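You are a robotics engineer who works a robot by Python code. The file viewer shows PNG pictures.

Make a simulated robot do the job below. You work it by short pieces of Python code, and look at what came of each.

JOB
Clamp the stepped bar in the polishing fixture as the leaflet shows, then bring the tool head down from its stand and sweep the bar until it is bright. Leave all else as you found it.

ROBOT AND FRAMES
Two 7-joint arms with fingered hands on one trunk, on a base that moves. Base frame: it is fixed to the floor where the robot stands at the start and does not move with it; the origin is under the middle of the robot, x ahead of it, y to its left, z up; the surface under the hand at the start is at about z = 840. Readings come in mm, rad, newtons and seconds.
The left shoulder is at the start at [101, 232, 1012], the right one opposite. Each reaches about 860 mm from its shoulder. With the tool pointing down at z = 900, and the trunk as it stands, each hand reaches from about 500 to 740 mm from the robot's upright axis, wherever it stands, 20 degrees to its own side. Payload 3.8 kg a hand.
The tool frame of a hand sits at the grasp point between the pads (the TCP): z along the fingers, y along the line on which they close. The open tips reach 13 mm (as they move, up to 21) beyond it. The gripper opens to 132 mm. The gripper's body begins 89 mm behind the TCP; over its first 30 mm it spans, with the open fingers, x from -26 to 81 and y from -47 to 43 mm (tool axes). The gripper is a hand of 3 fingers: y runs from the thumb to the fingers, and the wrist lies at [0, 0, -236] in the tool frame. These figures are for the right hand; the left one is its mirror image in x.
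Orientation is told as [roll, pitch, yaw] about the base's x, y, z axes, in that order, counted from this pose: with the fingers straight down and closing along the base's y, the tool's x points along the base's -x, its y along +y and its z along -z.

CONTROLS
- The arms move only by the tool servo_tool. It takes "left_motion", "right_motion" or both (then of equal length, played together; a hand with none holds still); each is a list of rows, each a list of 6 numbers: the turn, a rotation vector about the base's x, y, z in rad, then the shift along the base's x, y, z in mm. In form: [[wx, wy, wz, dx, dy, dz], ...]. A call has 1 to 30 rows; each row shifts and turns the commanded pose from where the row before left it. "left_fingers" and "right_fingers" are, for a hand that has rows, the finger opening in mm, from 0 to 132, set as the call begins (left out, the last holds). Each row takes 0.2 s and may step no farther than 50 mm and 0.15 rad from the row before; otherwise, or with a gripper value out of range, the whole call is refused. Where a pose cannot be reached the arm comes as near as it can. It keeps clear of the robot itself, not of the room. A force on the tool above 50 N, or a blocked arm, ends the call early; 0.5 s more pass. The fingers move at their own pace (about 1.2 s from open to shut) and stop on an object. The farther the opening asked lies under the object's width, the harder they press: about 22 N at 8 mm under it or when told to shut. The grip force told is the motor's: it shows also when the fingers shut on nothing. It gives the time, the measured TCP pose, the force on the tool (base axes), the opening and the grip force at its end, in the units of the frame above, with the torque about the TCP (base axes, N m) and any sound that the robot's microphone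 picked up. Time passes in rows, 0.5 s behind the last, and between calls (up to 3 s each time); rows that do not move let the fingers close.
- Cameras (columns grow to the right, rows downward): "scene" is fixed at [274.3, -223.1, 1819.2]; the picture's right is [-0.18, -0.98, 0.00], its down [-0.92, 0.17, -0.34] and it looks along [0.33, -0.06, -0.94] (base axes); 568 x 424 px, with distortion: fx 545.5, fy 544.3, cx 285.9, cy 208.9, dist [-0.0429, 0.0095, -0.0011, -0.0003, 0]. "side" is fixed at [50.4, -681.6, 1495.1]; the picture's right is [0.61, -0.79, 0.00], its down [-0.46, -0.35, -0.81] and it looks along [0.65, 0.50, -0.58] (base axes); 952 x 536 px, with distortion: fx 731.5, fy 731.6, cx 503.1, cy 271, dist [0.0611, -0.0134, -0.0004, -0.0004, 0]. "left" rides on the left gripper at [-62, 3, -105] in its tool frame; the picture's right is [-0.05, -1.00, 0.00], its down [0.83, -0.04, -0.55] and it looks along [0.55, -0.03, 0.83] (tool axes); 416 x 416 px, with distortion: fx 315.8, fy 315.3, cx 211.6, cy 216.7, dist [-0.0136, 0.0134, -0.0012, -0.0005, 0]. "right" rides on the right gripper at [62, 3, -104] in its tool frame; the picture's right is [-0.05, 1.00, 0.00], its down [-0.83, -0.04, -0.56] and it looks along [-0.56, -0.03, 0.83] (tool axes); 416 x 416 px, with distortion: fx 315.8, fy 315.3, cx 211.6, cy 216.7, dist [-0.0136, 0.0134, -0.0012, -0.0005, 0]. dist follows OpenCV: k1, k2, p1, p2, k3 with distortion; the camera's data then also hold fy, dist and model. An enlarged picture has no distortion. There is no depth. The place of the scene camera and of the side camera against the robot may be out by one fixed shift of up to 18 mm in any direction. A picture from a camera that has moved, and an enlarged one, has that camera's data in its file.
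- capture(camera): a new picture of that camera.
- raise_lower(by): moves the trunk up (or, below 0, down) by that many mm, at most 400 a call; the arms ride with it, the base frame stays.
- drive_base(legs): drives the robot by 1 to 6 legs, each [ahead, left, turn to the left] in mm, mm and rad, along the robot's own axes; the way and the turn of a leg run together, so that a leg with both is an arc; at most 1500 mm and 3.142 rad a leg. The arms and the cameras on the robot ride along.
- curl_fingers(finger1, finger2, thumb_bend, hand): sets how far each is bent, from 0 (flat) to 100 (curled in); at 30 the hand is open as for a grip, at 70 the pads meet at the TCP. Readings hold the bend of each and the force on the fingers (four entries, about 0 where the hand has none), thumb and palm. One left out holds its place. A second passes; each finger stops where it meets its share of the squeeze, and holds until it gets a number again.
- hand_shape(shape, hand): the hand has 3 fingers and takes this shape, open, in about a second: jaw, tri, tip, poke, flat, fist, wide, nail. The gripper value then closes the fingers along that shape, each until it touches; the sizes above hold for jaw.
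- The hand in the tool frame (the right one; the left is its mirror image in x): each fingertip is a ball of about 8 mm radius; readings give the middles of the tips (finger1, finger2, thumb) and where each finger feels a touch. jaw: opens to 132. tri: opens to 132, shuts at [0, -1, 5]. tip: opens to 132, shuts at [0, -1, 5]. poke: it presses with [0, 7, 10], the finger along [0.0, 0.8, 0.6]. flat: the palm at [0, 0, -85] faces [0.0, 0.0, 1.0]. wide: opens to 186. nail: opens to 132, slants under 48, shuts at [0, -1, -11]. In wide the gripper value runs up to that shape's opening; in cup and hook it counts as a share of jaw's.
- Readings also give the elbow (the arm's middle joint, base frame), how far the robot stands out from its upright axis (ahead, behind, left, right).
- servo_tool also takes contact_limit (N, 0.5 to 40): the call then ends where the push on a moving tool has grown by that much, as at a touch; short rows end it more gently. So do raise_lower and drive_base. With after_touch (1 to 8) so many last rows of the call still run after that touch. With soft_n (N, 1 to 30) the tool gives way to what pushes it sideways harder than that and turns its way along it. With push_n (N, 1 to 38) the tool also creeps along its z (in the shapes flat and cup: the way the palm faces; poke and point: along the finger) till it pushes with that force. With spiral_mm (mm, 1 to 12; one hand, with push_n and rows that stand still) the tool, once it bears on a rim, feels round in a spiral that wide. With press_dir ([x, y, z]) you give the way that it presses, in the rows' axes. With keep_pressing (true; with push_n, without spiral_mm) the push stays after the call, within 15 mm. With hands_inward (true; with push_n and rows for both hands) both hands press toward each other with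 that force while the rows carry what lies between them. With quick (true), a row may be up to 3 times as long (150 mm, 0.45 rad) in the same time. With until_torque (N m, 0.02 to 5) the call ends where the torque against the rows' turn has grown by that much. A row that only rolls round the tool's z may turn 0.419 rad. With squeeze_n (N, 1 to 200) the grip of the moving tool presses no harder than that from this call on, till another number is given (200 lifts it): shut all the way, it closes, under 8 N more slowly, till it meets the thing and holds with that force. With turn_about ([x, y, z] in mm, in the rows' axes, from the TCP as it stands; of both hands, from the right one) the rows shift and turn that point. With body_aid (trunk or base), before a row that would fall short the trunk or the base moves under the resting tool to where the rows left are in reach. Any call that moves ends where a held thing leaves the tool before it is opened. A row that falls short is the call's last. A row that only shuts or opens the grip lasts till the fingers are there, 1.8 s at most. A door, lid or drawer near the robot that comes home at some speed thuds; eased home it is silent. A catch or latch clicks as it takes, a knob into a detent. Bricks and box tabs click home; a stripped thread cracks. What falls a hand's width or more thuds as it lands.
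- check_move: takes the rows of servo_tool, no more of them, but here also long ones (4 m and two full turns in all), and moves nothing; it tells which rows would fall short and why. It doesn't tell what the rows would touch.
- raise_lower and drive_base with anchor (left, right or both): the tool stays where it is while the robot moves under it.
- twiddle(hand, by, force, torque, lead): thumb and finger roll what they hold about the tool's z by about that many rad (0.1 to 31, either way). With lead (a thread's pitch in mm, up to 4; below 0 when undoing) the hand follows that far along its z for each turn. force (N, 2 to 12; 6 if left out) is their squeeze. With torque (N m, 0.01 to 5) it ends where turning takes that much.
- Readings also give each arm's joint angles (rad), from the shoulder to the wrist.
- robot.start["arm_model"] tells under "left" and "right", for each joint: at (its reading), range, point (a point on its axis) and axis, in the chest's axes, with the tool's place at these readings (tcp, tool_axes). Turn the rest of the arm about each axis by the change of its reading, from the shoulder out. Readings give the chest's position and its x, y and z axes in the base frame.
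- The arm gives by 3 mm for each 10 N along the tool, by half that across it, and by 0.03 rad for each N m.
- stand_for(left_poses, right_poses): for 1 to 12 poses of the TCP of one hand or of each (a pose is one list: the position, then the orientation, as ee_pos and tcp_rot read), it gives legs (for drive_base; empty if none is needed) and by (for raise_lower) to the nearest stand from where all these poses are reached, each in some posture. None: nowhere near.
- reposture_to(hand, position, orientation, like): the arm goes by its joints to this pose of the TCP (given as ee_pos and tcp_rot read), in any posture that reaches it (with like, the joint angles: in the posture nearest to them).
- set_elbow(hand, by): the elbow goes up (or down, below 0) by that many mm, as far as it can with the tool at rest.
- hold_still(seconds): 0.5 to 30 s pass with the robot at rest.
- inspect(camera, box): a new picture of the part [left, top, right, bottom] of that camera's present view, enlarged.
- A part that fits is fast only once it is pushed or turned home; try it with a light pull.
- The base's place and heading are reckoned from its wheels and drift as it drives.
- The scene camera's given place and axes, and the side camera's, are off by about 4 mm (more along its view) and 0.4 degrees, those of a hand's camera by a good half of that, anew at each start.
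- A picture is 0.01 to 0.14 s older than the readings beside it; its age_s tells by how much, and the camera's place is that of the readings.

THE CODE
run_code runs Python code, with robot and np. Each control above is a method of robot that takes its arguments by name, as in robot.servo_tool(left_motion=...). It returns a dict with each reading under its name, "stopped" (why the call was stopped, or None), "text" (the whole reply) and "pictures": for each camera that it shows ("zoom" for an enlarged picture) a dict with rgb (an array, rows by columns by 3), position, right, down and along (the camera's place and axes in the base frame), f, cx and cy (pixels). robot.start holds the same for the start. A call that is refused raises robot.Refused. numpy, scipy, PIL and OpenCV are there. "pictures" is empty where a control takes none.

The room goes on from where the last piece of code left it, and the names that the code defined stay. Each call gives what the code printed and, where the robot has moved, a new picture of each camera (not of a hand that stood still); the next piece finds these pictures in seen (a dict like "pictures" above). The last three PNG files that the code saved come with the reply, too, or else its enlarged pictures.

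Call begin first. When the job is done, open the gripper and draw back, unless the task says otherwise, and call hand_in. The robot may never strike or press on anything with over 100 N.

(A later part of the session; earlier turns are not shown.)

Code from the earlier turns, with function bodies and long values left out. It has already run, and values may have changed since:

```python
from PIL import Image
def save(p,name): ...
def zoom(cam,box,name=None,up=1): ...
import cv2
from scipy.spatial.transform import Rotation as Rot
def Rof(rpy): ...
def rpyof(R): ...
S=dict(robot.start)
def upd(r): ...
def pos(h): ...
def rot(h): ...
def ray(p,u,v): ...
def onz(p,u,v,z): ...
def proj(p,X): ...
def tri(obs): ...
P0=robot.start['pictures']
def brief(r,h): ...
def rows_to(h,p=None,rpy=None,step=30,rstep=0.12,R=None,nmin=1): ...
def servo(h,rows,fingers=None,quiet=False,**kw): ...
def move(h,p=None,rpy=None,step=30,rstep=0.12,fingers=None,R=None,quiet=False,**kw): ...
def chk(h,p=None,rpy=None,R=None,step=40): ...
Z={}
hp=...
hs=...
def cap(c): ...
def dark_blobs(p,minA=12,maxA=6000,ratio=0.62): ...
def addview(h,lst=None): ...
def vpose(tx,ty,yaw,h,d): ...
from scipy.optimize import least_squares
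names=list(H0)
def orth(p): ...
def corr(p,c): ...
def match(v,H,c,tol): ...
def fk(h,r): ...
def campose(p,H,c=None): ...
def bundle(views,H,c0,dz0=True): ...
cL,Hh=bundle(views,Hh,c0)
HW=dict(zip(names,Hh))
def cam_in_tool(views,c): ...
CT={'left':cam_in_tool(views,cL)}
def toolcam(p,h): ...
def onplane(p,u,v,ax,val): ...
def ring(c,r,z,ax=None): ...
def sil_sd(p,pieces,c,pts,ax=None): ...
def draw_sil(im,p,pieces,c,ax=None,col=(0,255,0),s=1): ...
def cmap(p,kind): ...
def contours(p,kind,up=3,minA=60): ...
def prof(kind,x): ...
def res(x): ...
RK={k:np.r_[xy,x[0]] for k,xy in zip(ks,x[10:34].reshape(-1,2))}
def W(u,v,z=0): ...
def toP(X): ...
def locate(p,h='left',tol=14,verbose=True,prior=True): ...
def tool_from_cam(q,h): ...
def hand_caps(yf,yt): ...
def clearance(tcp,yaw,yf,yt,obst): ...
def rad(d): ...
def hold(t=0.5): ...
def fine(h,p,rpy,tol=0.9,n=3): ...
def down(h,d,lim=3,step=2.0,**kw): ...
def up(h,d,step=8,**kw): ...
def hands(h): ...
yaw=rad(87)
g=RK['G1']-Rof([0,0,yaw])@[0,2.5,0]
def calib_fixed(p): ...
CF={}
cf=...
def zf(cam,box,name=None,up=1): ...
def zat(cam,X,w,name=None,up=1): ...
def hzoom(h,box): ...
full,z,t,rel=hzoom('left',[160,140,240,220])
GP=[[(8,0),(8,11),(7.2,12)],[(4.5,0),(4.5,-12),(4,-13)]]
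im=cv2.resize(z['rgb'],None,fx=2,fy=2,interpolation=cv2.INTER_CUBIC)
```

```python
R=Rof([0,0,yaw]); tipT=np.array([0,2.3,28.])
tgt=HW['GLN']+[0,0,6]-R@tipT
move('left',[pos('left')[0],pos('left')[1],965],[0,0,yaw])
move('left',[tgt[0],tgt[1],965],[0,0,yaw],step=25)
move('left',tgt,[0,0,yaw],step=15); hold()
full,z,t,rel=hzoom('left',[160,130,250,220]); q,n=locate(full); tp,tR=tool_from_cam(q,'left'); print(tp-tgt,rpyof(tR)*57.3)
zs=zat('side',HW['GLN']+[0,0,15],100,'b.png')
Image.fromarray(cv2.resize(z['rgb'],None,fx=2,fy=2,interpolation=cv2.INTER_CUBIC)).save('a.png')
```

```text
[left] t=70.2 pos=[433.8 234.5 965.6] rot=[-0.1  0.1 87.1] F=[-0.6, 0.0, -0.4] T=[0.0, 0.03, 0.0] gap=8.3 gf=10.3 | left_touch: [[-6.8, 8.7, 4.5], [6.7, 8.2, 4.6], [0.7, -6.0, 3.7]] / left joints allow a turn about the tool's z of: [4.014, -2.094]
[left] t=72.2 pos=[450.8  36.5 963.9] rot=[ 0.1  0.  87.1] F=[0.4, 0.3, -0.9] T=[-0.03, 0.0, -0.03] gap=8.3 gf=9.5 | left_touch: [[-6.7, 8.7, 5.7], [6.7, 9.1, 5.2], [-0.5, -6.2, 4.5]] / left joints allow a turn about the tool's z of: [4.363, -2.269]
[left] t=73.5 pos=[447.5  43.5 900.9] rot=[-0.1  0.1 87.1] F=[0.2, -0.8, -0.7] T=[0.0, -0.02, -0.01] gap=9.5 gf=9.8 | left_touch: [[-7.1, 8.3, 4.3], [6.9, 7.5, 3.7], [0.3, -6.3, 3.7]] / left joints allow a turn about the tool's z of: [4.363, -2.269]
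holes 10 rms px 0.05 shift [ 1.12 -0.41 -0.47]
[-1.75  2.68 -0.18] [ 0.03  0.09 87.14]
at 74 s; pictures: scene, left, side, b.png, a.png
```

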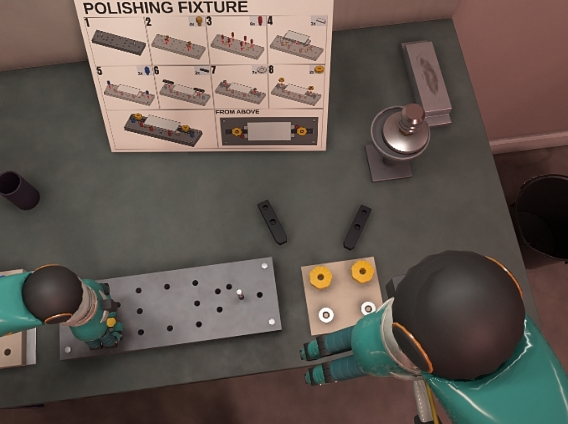

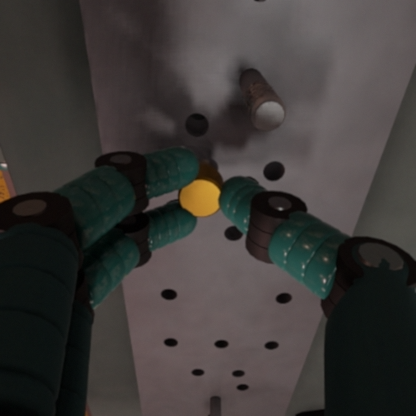

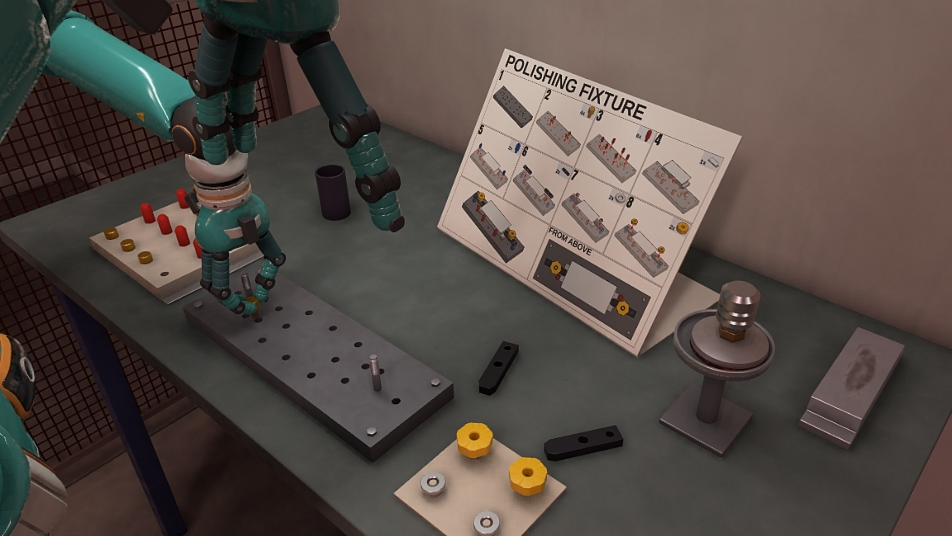

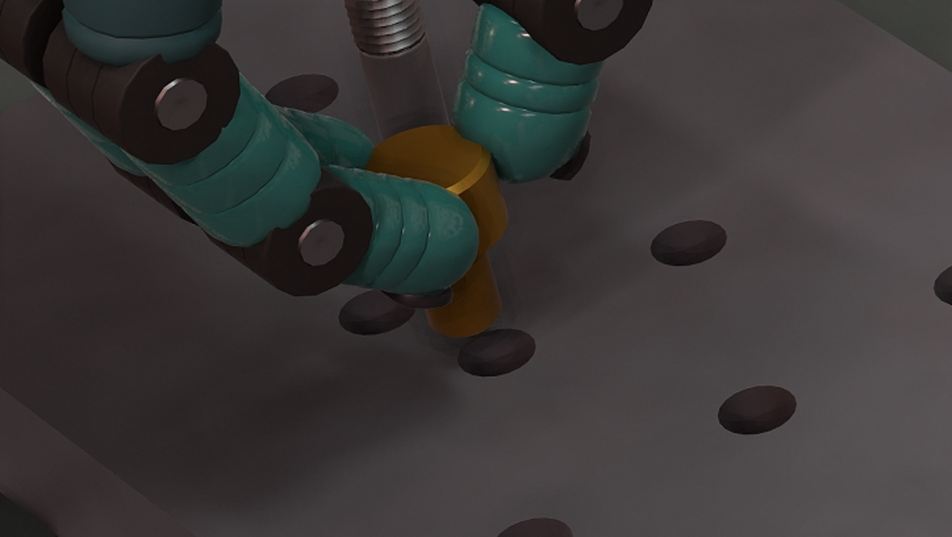

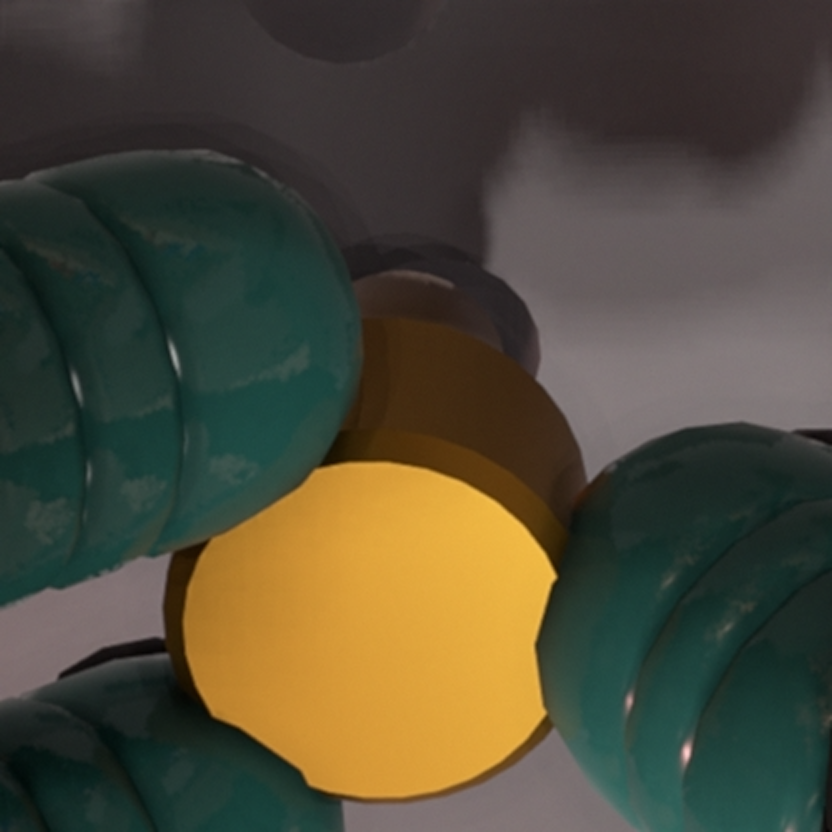

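```python
def move(h,p=None,rpy=None,step=25,rstep=0.12,fingers=None,R=None,quiet=True,settle=3,**kw):
    rows=rows_to(h,p,rpy,step,rstep,R)
    if len(rows)>=2 or np.linalg.norm(rows[0][3:])>8:   # ease in and out
        a=np.array(rows[0]); rows=[list(a*.3),list(a*.7)]+rows[2:]+[list(a*.7),list(a*.3)] if len(rows)>=2 else [list(a*.25),list(a*.5),list(a*.25)]
    rows=[list(map(float,x)) for x in rows]+[[0.]*6]*settle
    while rows:
        r=servo(h,rows[:30],fingers,quiet=quiet,**kw); rows=rows[30:]
        if r.get('stopped'): break
    e=np.linalg.norm(pos(h)-p) if p is not None else 0
    if e>4 and not r.get('stopped'): print('OFF by',round(e,1)); brief(r,h)
    return r
def vis(h,verbose=False):
    full=cap(h); q,n=locate(full,h,verbose=verbose); tp,tR=tool_from_cam(q,h); return tp,tR,n
def align(h,ptT,X,Rt=None,tol=0.35,n=5,ztol=1.5):
    """bring the tool point ptT to X, judged by the hand camera's view of the holes"""
    for i in range(n):
        tp,tR,nh=vis(h); e=X-(tp+tR@ptT)
        w=np.zeros(3) if Rt is None else Rot.from_matrix(Rt@tR.T).as_rotvec()
        print(' align',nh,e,w*57.3)
        if nh<3: print('too few holes'); return e
        if np.linalg.norm(e[:2])<tol and abs(e[2])<ztol and np.linalg.norm(w)<0.012: return e
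        if np.linalg.norm(w)<0.006: w=w*0
        d=e-np.cross(w,tR@ptT)
        if abs(d[2])<ztol*.6: d[2]=0
        k=max(1,int(np.ceil(np.linalg.norm(d)/5)),int(np.ceil(np.linalg.norm(w)/0.05)))
        servo(h,[list(map(float,np.r_[w,d]/k))]*k+[[0]*6]*2,quiet=True)
    return e
e=align('left',tipT,HW['GLN']+[0,0,5],R)
tp,tR,n=vis('left')
full,z,t,rel=hzoom('left',[160,130,250,220])
zs=zat('side',HW['GLN']+[0,0,15],100)
GP=[[(9,0),(9,11),(8,12)],[(4.8,0),(4.8,-14)]]
im=zs['rgb'].copy(); draw_sil(im,zs,GP,tp+tR@[0,2.6,14],ax=tR@[0,0,-1]); draw_sil(im,zs,[[(5.2,0),(5.2,.01)]],HW['GLN'],col=(255,0,0)); Image.fromarray(im).save('b.png')
im=cv2.resize(z['rgb'],None,fx=2,fy=2,interpolation=cv2.INTER_CUBIC)
draw_sil(im,t,GP,[0,2.6,14],ax=[0,0,-1],s=2); draw_sil(im,t,[[(5.2,0),(5.2,.01)]],tR.T@(HW['GLN']-tp),ax=[0,0,-1],col=(255,0,0),s=2)
Image.fromarray(im).save('a.png')
```

```text
align 10 [ 1.77 -2.63 -0.82] [ 0.09 -0.03 -0.14]
 align 11 [-0.41 -0.45 -1.39] [ 0.08 -0.02 -0.11]
 align 11 [ 0.36 -0.76  0.01] [ 0.09 -0.02 -0.13]
 align 10 [ 0.69  0.1  -0.04] [ 0.03 -0.09 -0.11]
 align 11 [-0.6  -0.51  0.07] [ 0.05 -0.04 -0.13]
at 78 s; pictures: scene, left, side, b.png, a.png
```

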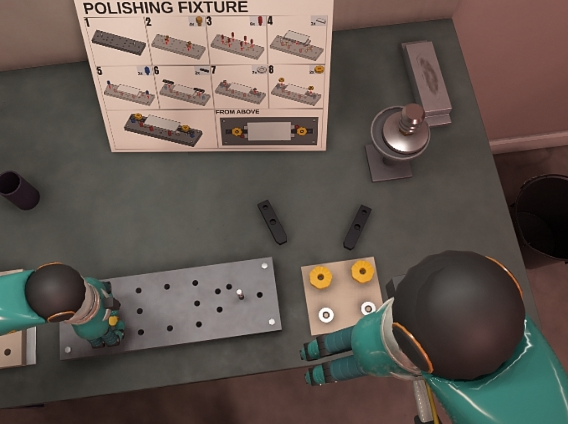

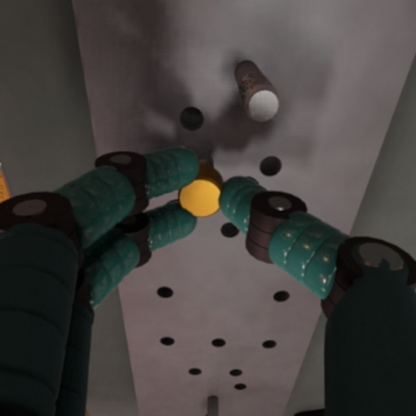

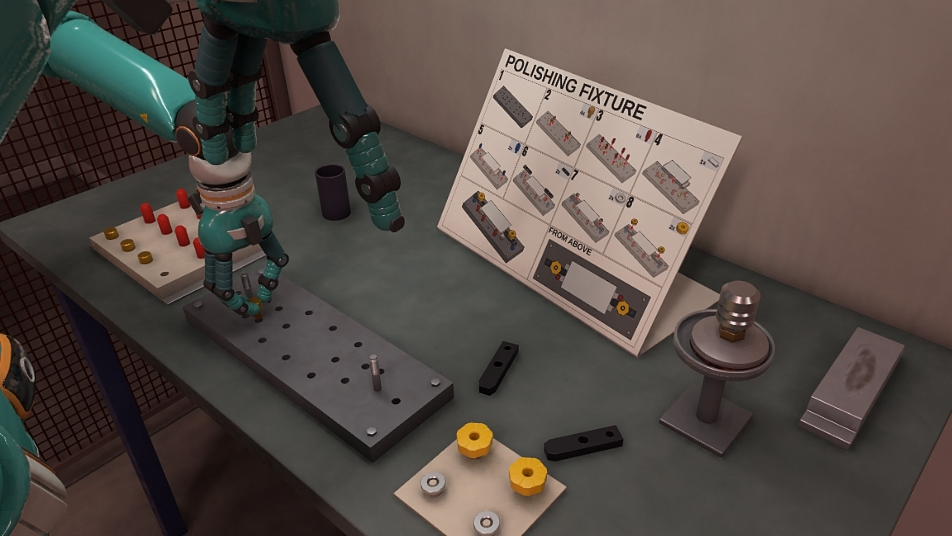

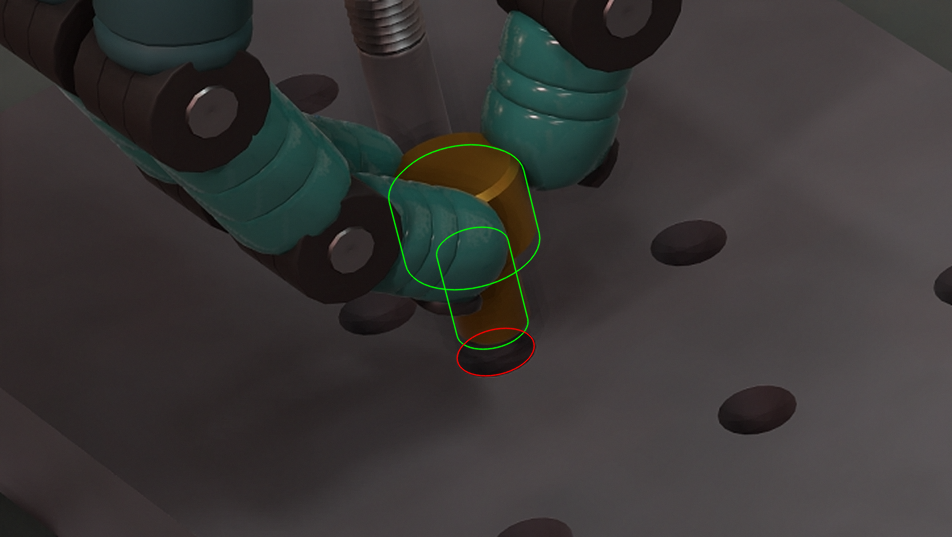

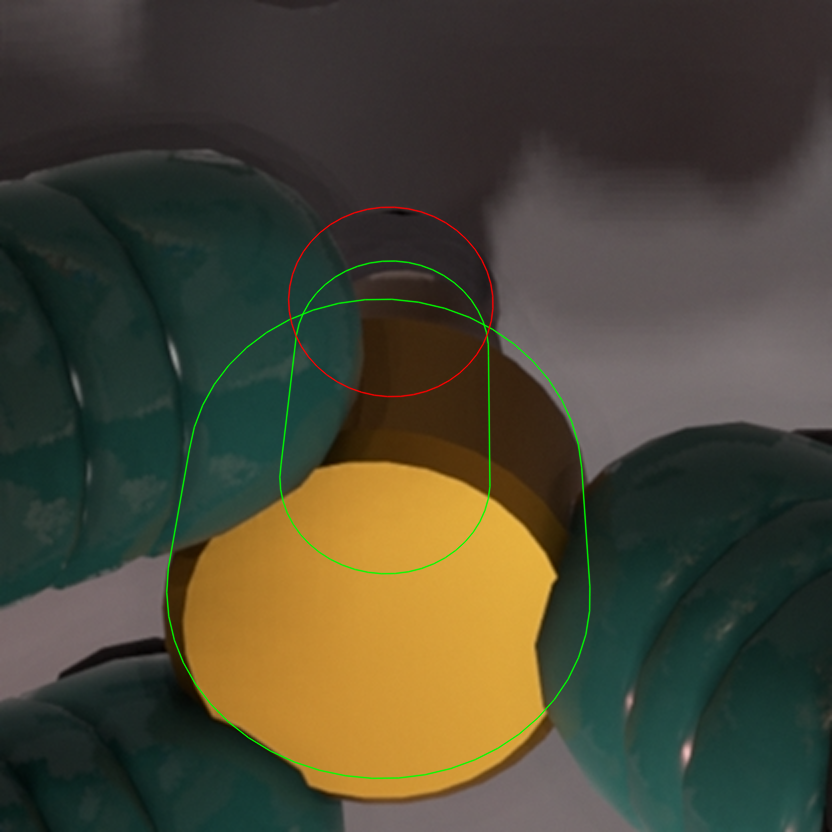

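```python
print(pos('left'))
r=down('left',24,lim=4,step=1.0)
tp,tR,n=vis('left'); print(tp,toP(tp+tR@tipT)-toP(HW['GLN']))
zs=zat('side',HW['GLN']+[0,0,15],100,'b.png')
```

```text
[448.2  39.3 900. ]
[left] t=82.8 pos=[448.5  39.7 878.7] rot=[-0.1  0.1 87.1] F=[0.8, -0.6, 1.2] T=[0.02, 0.01, -0.01] gap=9.0 gf=10.3 STOPPED: stopped in row 24 (left hand): the force on the tool changed by as much as was asked; the commanded pose now lies on the row's line, as far along as the tool got | left_touch: [[-7.5, 8.0, 4.6], [6.8, 7.8, 5.0], [0.1, -6.0, 3.7]] / left joints allow a turn about the tool's z of: [4.363, -2.269] / stopped in row 24 (left hand): the force on the tool changed by as much as was asked; the commanded pose now lies on the row's line, as far along as the tool got
[448.44  40.98 878.73] [  0.35  -0.04 -15.92]
at 83 s; pictures: scene, left, side, b.png
```

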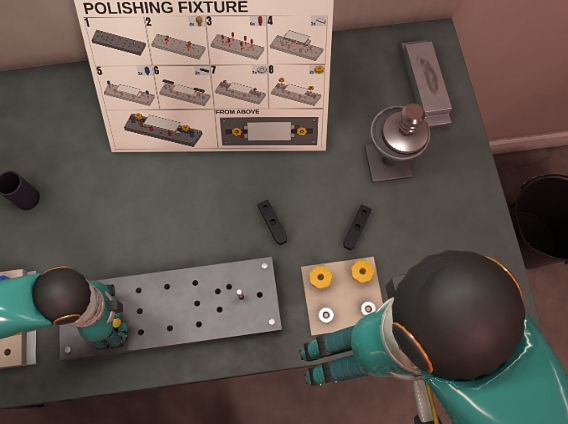

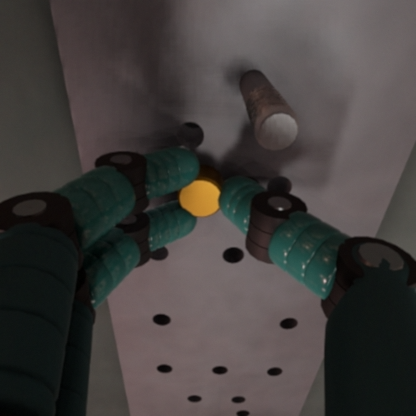

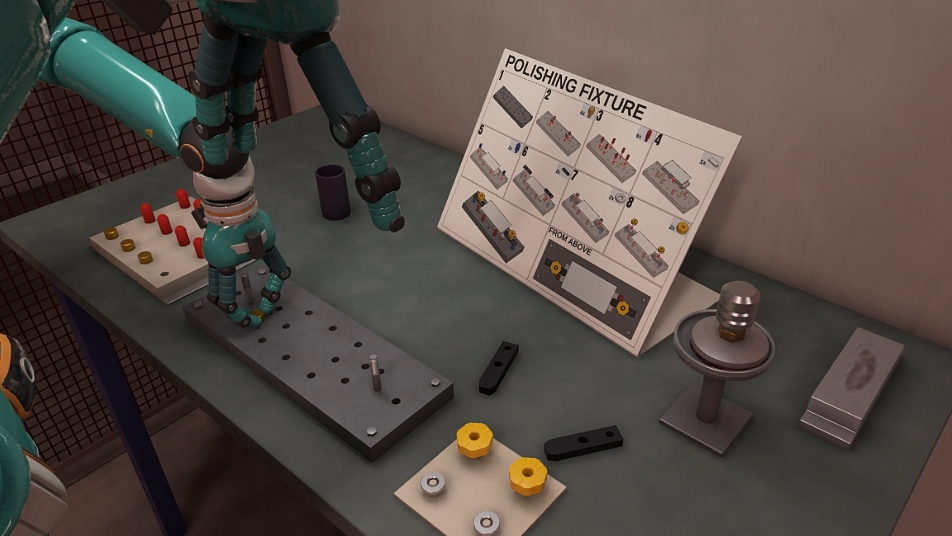

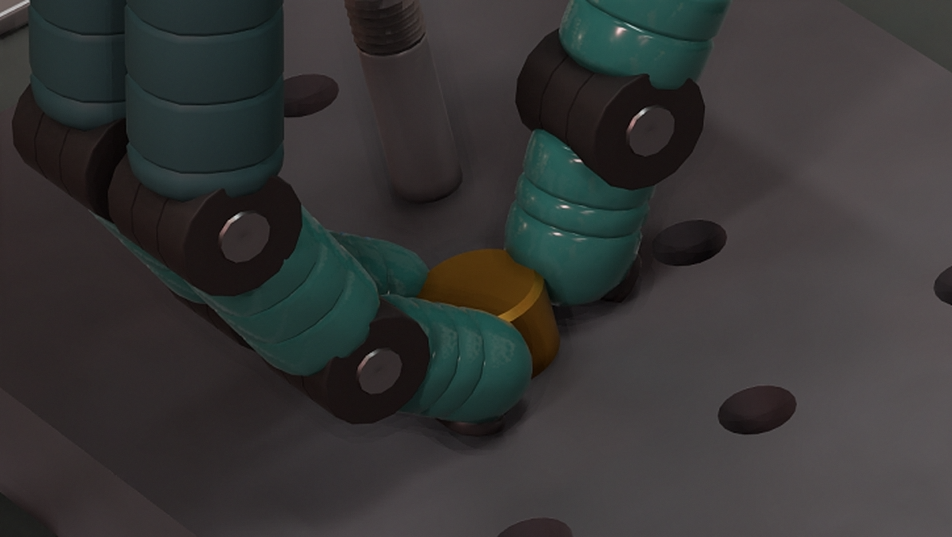

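```python
servo('left',[[0]*6]*3,fingers=22,quiet=True); hands('left')
servo('left',[[0,0,0,0,0,4]]*2+[[0,0,0,0,0,15]]*5+[[0]*6],quiet=True)
def check_pin(k,model,name='b.png',w=100):
    zs=zat('side',HW[k]+[0,0,10],w); im=zs['rgb'].copy(); draw_sil(im,zs,model,HW[k]); Image.fromarray(im).save(name)
check_pin('GLN',GP[:1])
```

```text
{'finger_gap': 22.1, 'shape': 'tip', 'bend': [64.0, 64.0, 63.0], 'finger forces': [0.1, 0.3, 0.2, 0.1, 0.6, 0.0], 'fingertips': [[-12.3, 19.2, 5.1], [11.5, 17.7, 4.8], [0.1, -19.9, 3.5]], 'touch': [None, [9.3, 17.1, 15.1], [-1.2, -22.6, 15.3]]}
at 86 s; pictures: scene, left, side, b.png
```

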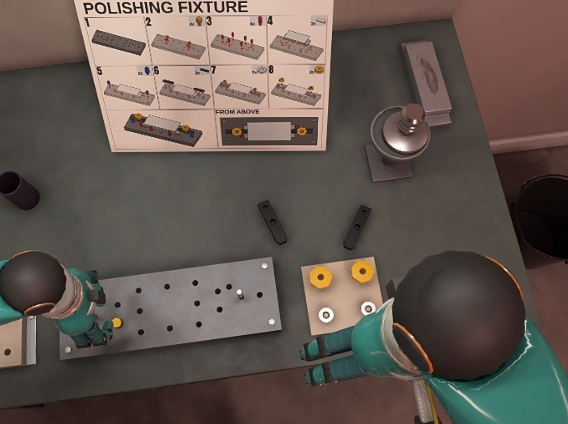

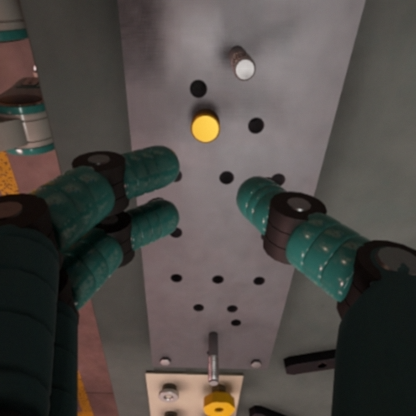

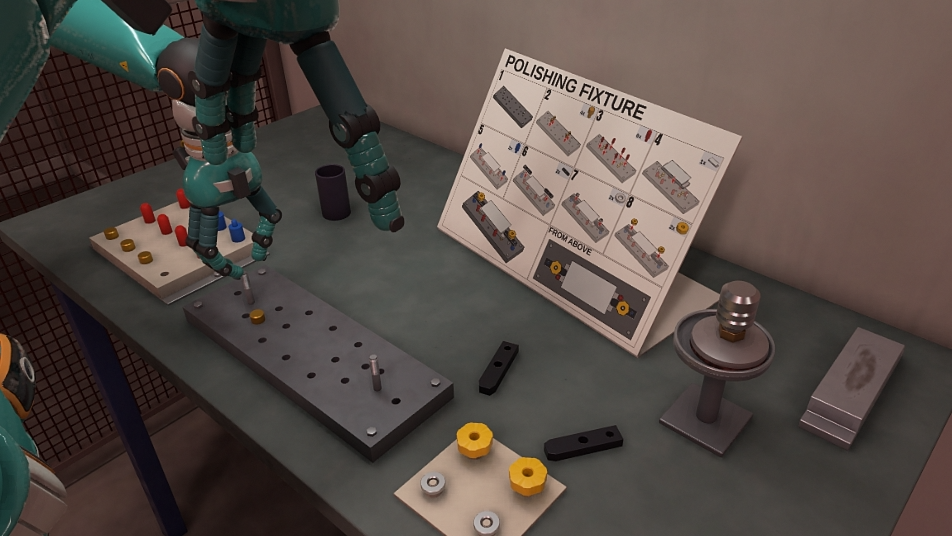

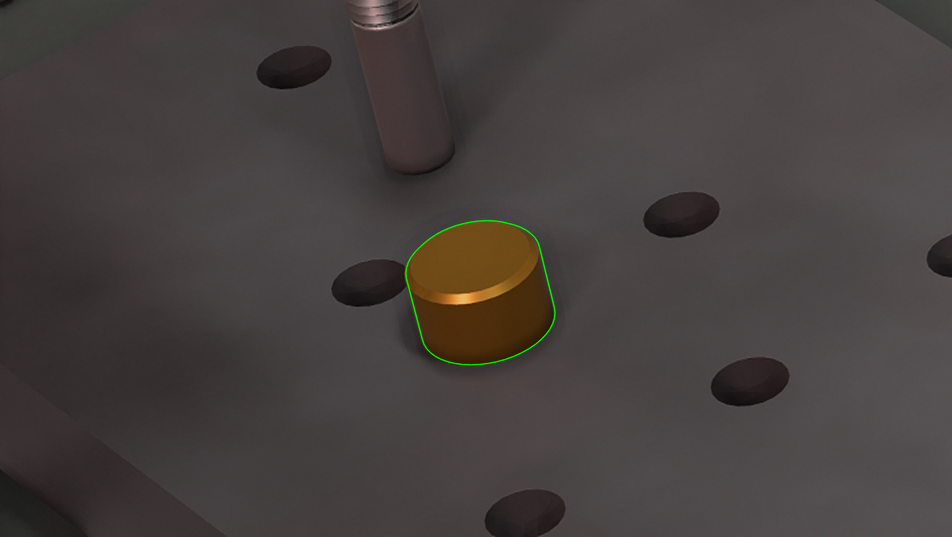

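```python
DIM={'G':(9,12),'R':(8,30),'B':(10,34)}
obst=[(W(-128.7,0),5,50),(W(128.7,0),5,50),(HW['GLN'],9,12)]
def best_yaw(k,gh,yf=12.5,op=3.5,rng=range(-120,171,3)):
    out=[]
    for yaw in rng:
        y=rad(yaw); tcp=HW[k]+[0,0,gh+5]-Rof([0,0,y])@[0,2.7,0]
        out.append((round(clearance(tcp,y,yf+op,yf+op,obst),1),yaw))
    return sorted(out,reverse=True)[:8]
SAFE=965
def travel(h,p,yaw,fingers=None,safe=None):
    safe=SAFE if safe is None else safe
    c=pos(h)
    if c[2]<safe-3: move(h,[c[0],c[1],safe],None,step=20,settle=0)
    z=max(pos(h)[2],safe) if c[2]>safe else safe
    return move(h,[p[0],p[1],safe],[0,0,yaw],fingers=fingers,step=30,rstep=0.14)
def pick(k,yaw,tcph,op=26,sq=10,yo=2.7,h='left'):
    g=RK[k]+[0,-0.6,0]-Rof([0,0,yaw])@[0,yo,0]
    travel(h,g,yaw,fingers=op)
    move(h,g+[0,0,tcph+22],[0,0,yaw],step=15)
    e=g-pos(h); print('pre',e)
    r=servo(h,[[0,0,0,e[0]/2,e[1]/2,-7]]*2+[[0]*6],quiet=True)
    r=down(h,pos(h)[2]-(g[2]+tcph),lim=3,step=1.5,quiet=True)
    print('at',pos(h)-g)
    Z['pre']=hzoom(h,[150,110,270,230])
    servo(h,[[0]*6],fingers=0,squeeze_n=sq,quiet=True)
    r=servo(h,[[0]*6]*4,quiet=True); brief(r,h)
    r=servo(h,[[0,0,0,0,0,2]]*3+[[0,0,0,0,0,5]]*6+[[0]*6],quiet=True); brief(r,h)
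    Z['post']=hzoom(h,[150,110,270,230])
def show_hand(model,base,name='a.png',keys=('pre','post')):
    ims=[]
    for key in keys:
        full,z,t,rel=Z[key]; im=cv2.resize(z['rgb'],None,fx=1.5,fy=1.5,interpolation=cv2.INTER_CUBIC)
        draw_sil(im,t,model,base,ax=[0,0,-1],s=1.5); ims.append(im)
    Image.fromarray(np.concatenate(ims,1)).save(name)
GP=[[(9,0),(9,11),(8,12)],[(4.8,0),(4.8,-15)]]
print(best_yaw('GLF',8.5))
pick('G2',rad(87),12.8)
show_hand(GP,[0,2.7,12.8])
```

```text
[(np.float64(8.1), -36), (np.float64(8.1), -39), (np.float64(7.1), -42), (np.float64(6.6), -33), (np.float64(6.0), -45), (np.float64(5.2), -30), (np.float64(5.0), -48), (np.float64(4.0), -51)]
pre [  0.04  -2.8  -34.22]
at [-0.74  0.3  12.92]
[left] t=95.9 pos=[435.8 283.3 879.6] rot=[ 0.1 -0.2 87.2] F=[0.5, -0.4, -0.1] T=[-0.01, -0.01, -0.04] gap=9.4 gf=7.2 | left_mean force: [0.11, 0.04, 0.08] / left_touch: [[-7.0, 10.3, 5.5], [6.5, 9.5, 5.0], [-1.0, -5.0, 3.5]] / right_mean force: [-0.18, -0.04, 0.03] / left joints allow a turn about the tool's z of: [3.84, -2.094]
[left] t=98.2 pos=[436.2 282.  915.8] rot=[ 0.1 -0.1 87.2] F=[-0.2, 0.0, -0.5] T=[0.02, 0.01, 0.0] gap=9.3 gf=6.7 | left_touch: [[-7.5, 9.6, 5.1], [6.8, 8.9, 5.0], [-1.9, -5.6, 4.0]] / left joints allow a turn about the tool's z of: [3.84, -2.094]
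at 98 s; pictures: scene, left, side, a.png
```

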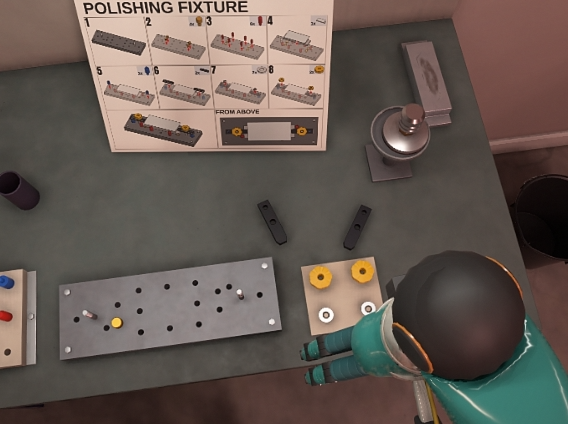

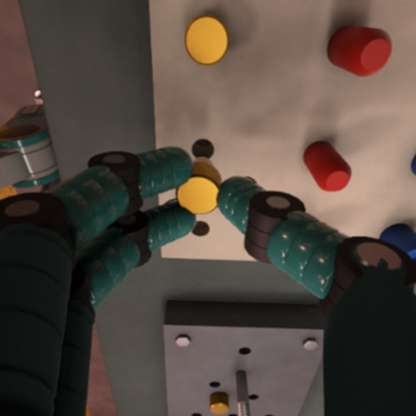

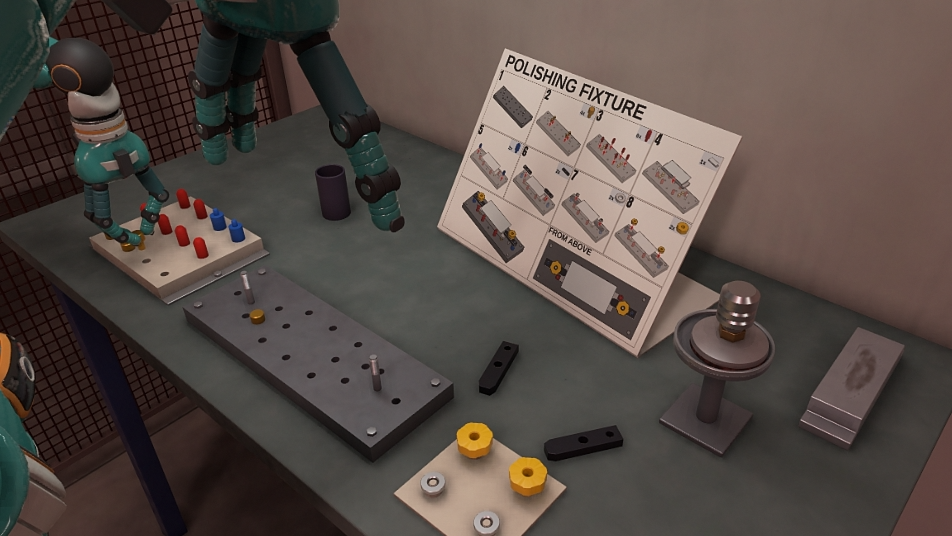

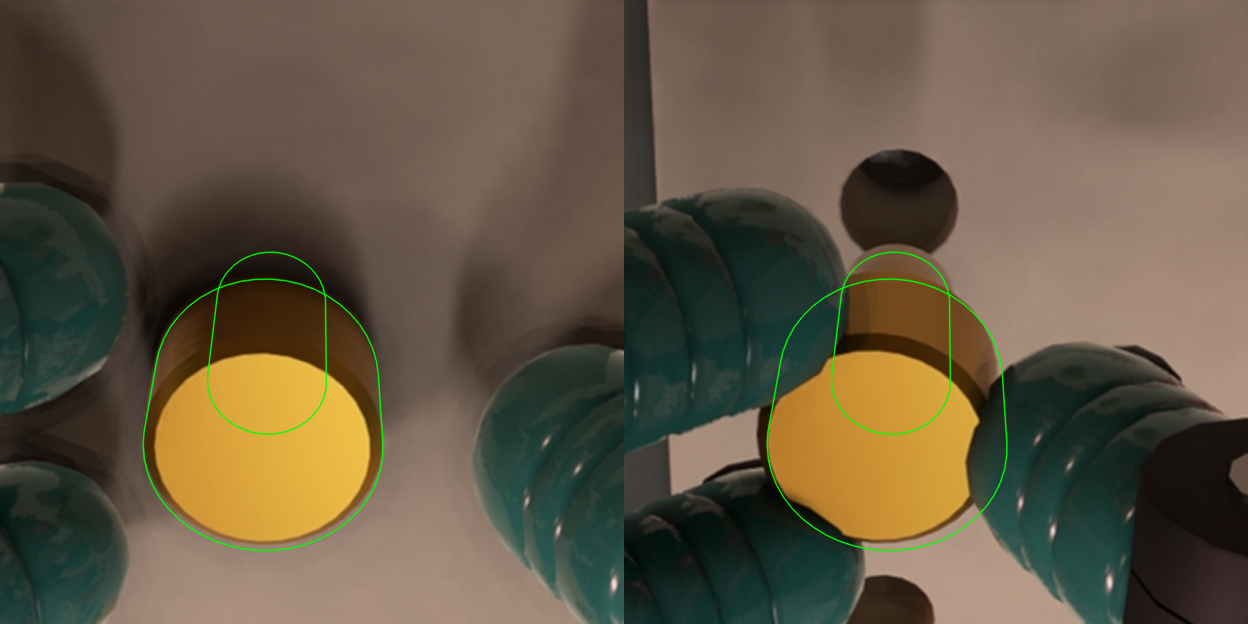

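```python
def hover(k,yaw,tipT,h='left',gap=5):
    R=Rof([0,0,yaw]); tgt=HW[k]+[0,0,gap+1]-R@tipT
    travel(h,tgt,yaw)
    move(h,tgt+[0,0,30],[0,0,yaw],step=15)
    align(h,tipT,HW[k]+[0,0,gap+31],R,tol=1.0,n=2,ztol=3)
    r=down(h,28,lim=3,step=4,quiet=True)
    if r.get('stopped'): return False
    align(h,tipT,HW[k]+[0,0,gap],R,tol=0.5,n=4)
    return True
def insert(k,tipT,L=15,h='left',lim=4):
    tp,tR,n=vis(h); d=(tp+tR@tipT)[2]-HW[k][2]
    r=down(h,d+L+3,lim=lim,step=1.0,quiet=True)
    tp,tR,n=vis(h); e=toP(tp+tR@tipT)-toP(HW[k]); print('tip at',e,n)
    return e[2]<-(L-2)
def release(op=21,h='left'):
    servo(h,[[0]*6]*3,fingers=op,quiet=True); brief(S,h)
    servo(h,[[0,0,0,0,0,3]]*4+[[0,0,0,0,0,8]]*4+[[0,0,0,0,0,15]]*3+[[0]*6],quiet=True)
tipT=np.array([-0.3,2.6,28])
ok=hover('GLF',rad(-37.5),tipT) and insert('GLF',tipT)
print(ok)
zs=zat('side',HW['GLF']+[0,0,15],100,'b.png')
```

```text
align 5 [-0.45 -1.03 -0.53] [ 0.07 -0.11 -0.03]
 align 5 [ 0.43 -0.01 -0.42] [-0.08 -0.1  -0.02]
 align 4 [ 0.98 -0.89 -3.43] [-0.05 -0.09 -0.07]
 align 4 [-0.52  0.04 -0.11] [-0.04 -0.01 -0.09]
 align 4 [-0.44  0.13 -0.1 ] [-0.03 -0.02 -0.1 ]
[left] t=111.8 pos=[476.8  34.8 895.2] rot=[ -0.1   0.  -37.4] F=[0.4, -0.1, -0.6] T=[0.0, -0.01, 0.0] gap=9.9 gf=8.2 STOPPED: stopped in row 8 (left hand): the force on the tool changed by as much as was asked; the commanded pose now lies on the row's line, as far along as the tool got | left_touch: [[-6.6, 10.2, 3.2], [7.5, 8.3, 4.8], [-1.0, -6.1, 4.5]] / left joints allow a turn about the tool's z of: [2.094, -4.538] / stopped in row 8 (left hand): the force on the tool changed by as much as was asked; the commanded pose now lies on the row's line, as far along as the tool got
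tip at [ 1.04 -0.06  0.55] 3
False
at 112 s; pictures: scene, left, side, b.png
```

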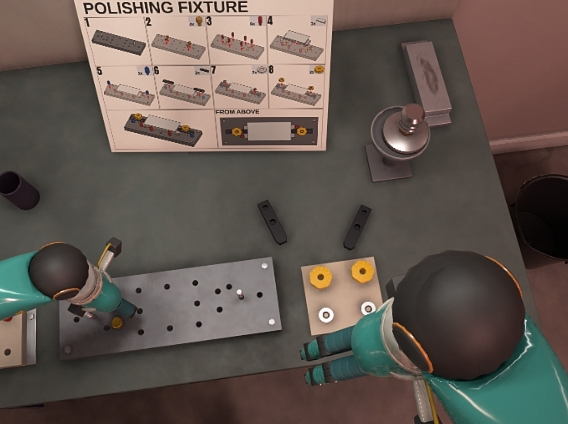

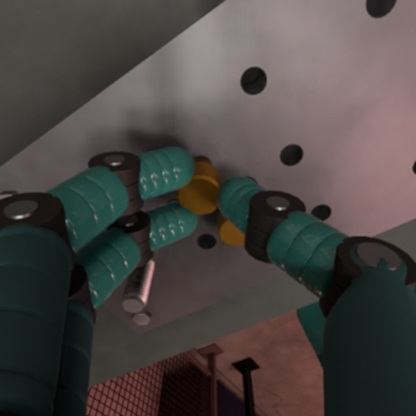

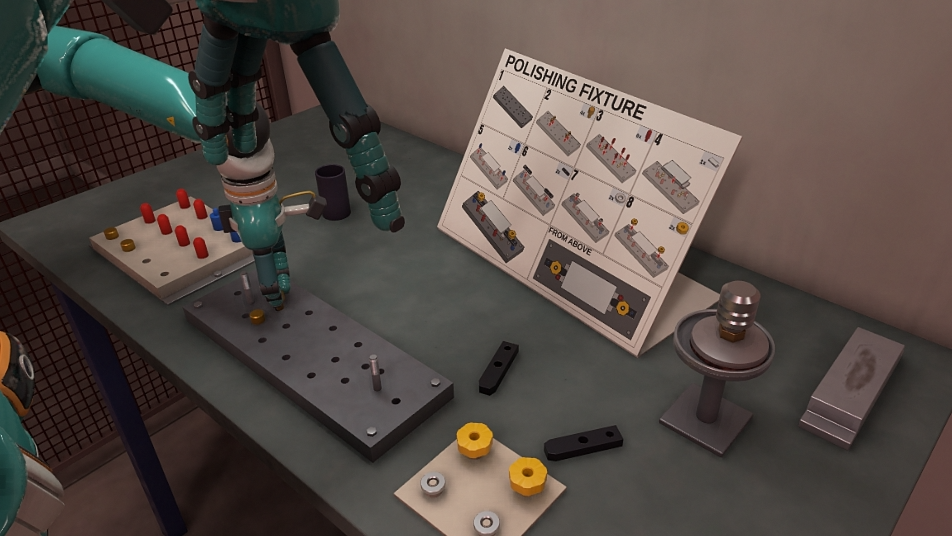

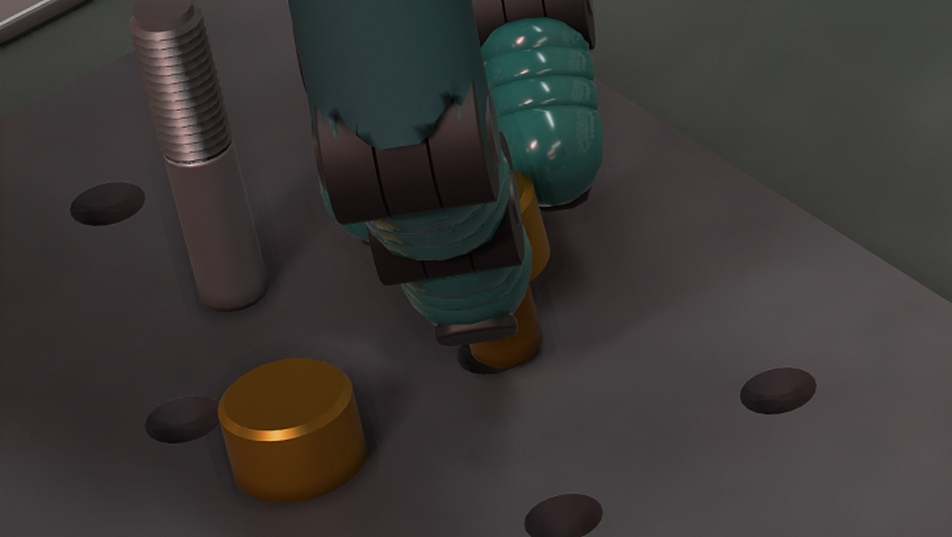

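```python
def look2(k,model,base,h='left',w=80,hole=None,hr=5.2):
    X=HW[k] if hole is None else hole
    tp,tR,n=vis(h)
    full,z,t,rel=hzoom(h,[155,120,255,220])
    zs=zat('side',X+[0,0,12],w)
    g=lambda a:(255*(np.asarray(a)/255.)**0.65).astype(np.uint8)
    im=g(zs['rgb']); draw_sil(im,zs,model,tp+tR@base,ax=tR@[0,0,-1]); draw_sil(im,zs,[[(hr,0),(hr,.01)]],X,col=(255,0,0))
    s=537/416; im2=cv2.resize(g(z['rgb']),(537,537),interpolation=cv2.INTER_CUBIC)
    draw_sil(im2,t,model,base,ax=[0,0,-1],s=s); draw_sil(im2,t,[[(hr,0),(hr,.01)]],tR.T@(X-tp),ax=[0,0,-1],col=(255,0,0),s=s)
    Image.fromarray(np.concatenate([im[:,150:800],im2],1)).save('a.png')
    print('base at',toP(tp+tR@base)-toP(X),n)
    return zs,t,tp,tR
servo('left',[[0,0,0,0,0,2.0],[0]*6],quiet=True)
align('left',tipT,HW['GLF']+[0,0,2],None,tol=0.35,n=4)
o=look2('GLF',GP,np.array([-0.3,2.6,13]))
```

```text
align 4 [0.23 0.92 0.01] [0. 0. 0.]
 align 4 [-0.07 -0.02 -0.19] [0. 0. 0.]
base at [-0.    0.1  17.18] 4
at 113 s; pictures: scene, side, a.png
```

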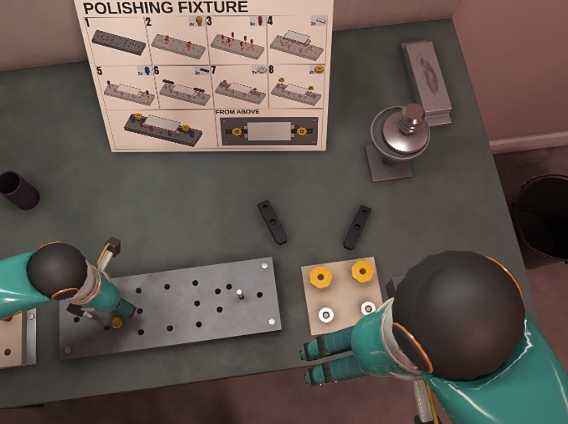

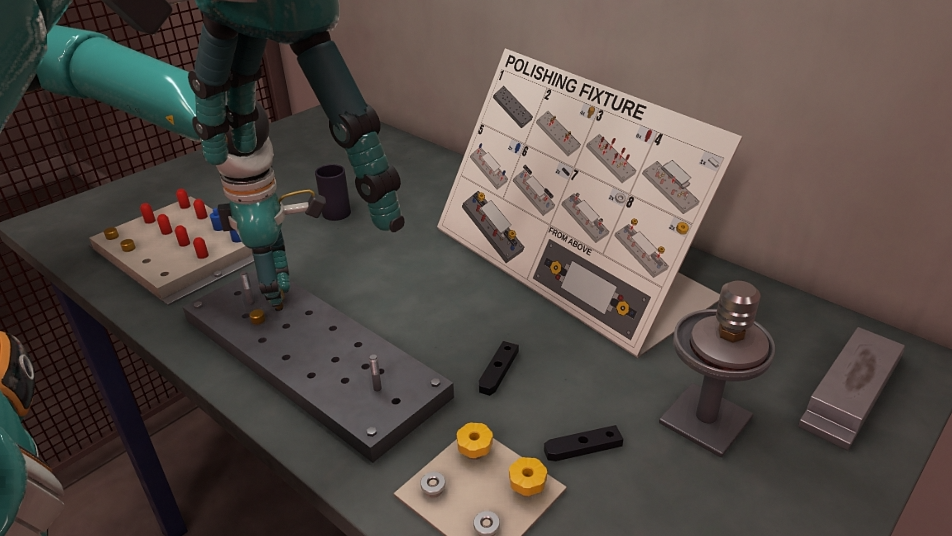

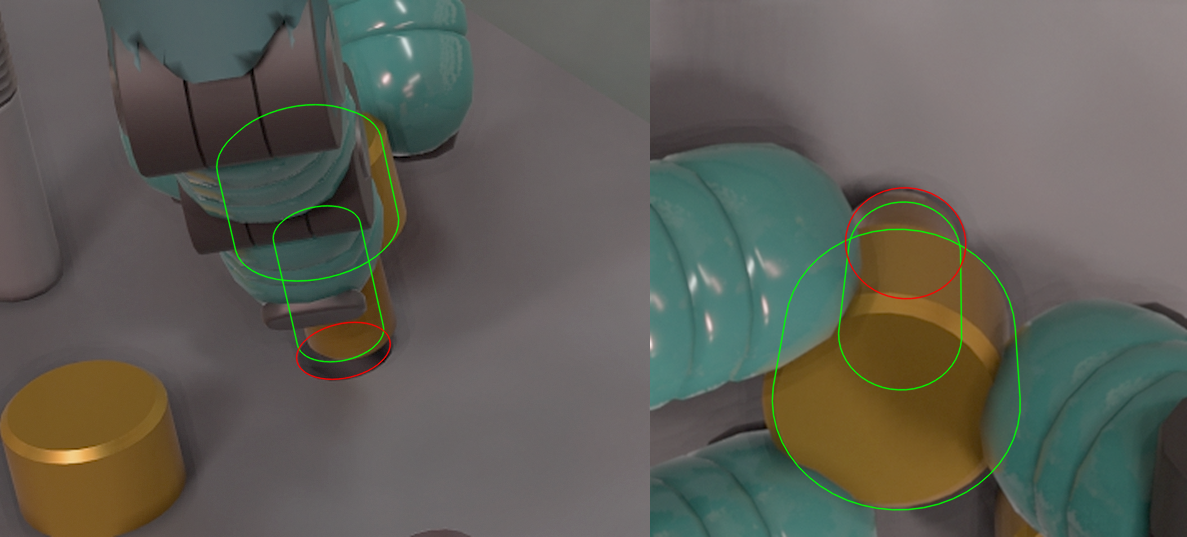

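```python
GP=[[(9,0),(9,11),(8,12)],[(5,0),(5,-15)]]
tipT=np.array([-1.1,2.6,28])
align('left',tipT,HW['GLF']+[0,0,2],None,tol=0.3,n=4)
ok=insert('GLF',tipT); print(ok)
o=look2('GLF',GP,np.array([-1.0,2.6,13]))
```

```text
align 4 [-0.7   0.47 -0.18] [0. 0. 0.]
 align 4 [-0.68  0.44 -0.09] [0. 0. 0.]
 align 4 [ 0.76 -0.39 -0.04] [0. 0. 0.]
 align 3 [-0.21 -0.19  0.1 ] [0. 0. 0.]
[left] t=120.2 pos=[475.6  36.7 879.7] rot=[  0.    0.1 -37.5] F=[-0.7, 0.2, 1.2] T=[0.0, -0.03, 0.03] gap=9.8 gf=8.2 STOPPED: stopped in row 20 (left hand): the force on the tool changed by as much as was asked; the commanded pose now lies on the row's line, as far along as the tool got | left_touch: [[-6.7, 10.0, 5.2], [6.9, 7.6, 4.7], [-0.8, -5.5, 3.7]] / left joints allow a turn about the tool's z of: [2.094, -3.84] / stopped in row 20 (left hand): the force on the tool changed by as much as was asked; the commanded pose now lies on the row's line, as far along as the tool got
tip at [  0.32   0.07 -15.35] 3
True
base at [ 0.29  0.   -0.34] 3
at 120 s; pictures: scene, left, side, a.png
```

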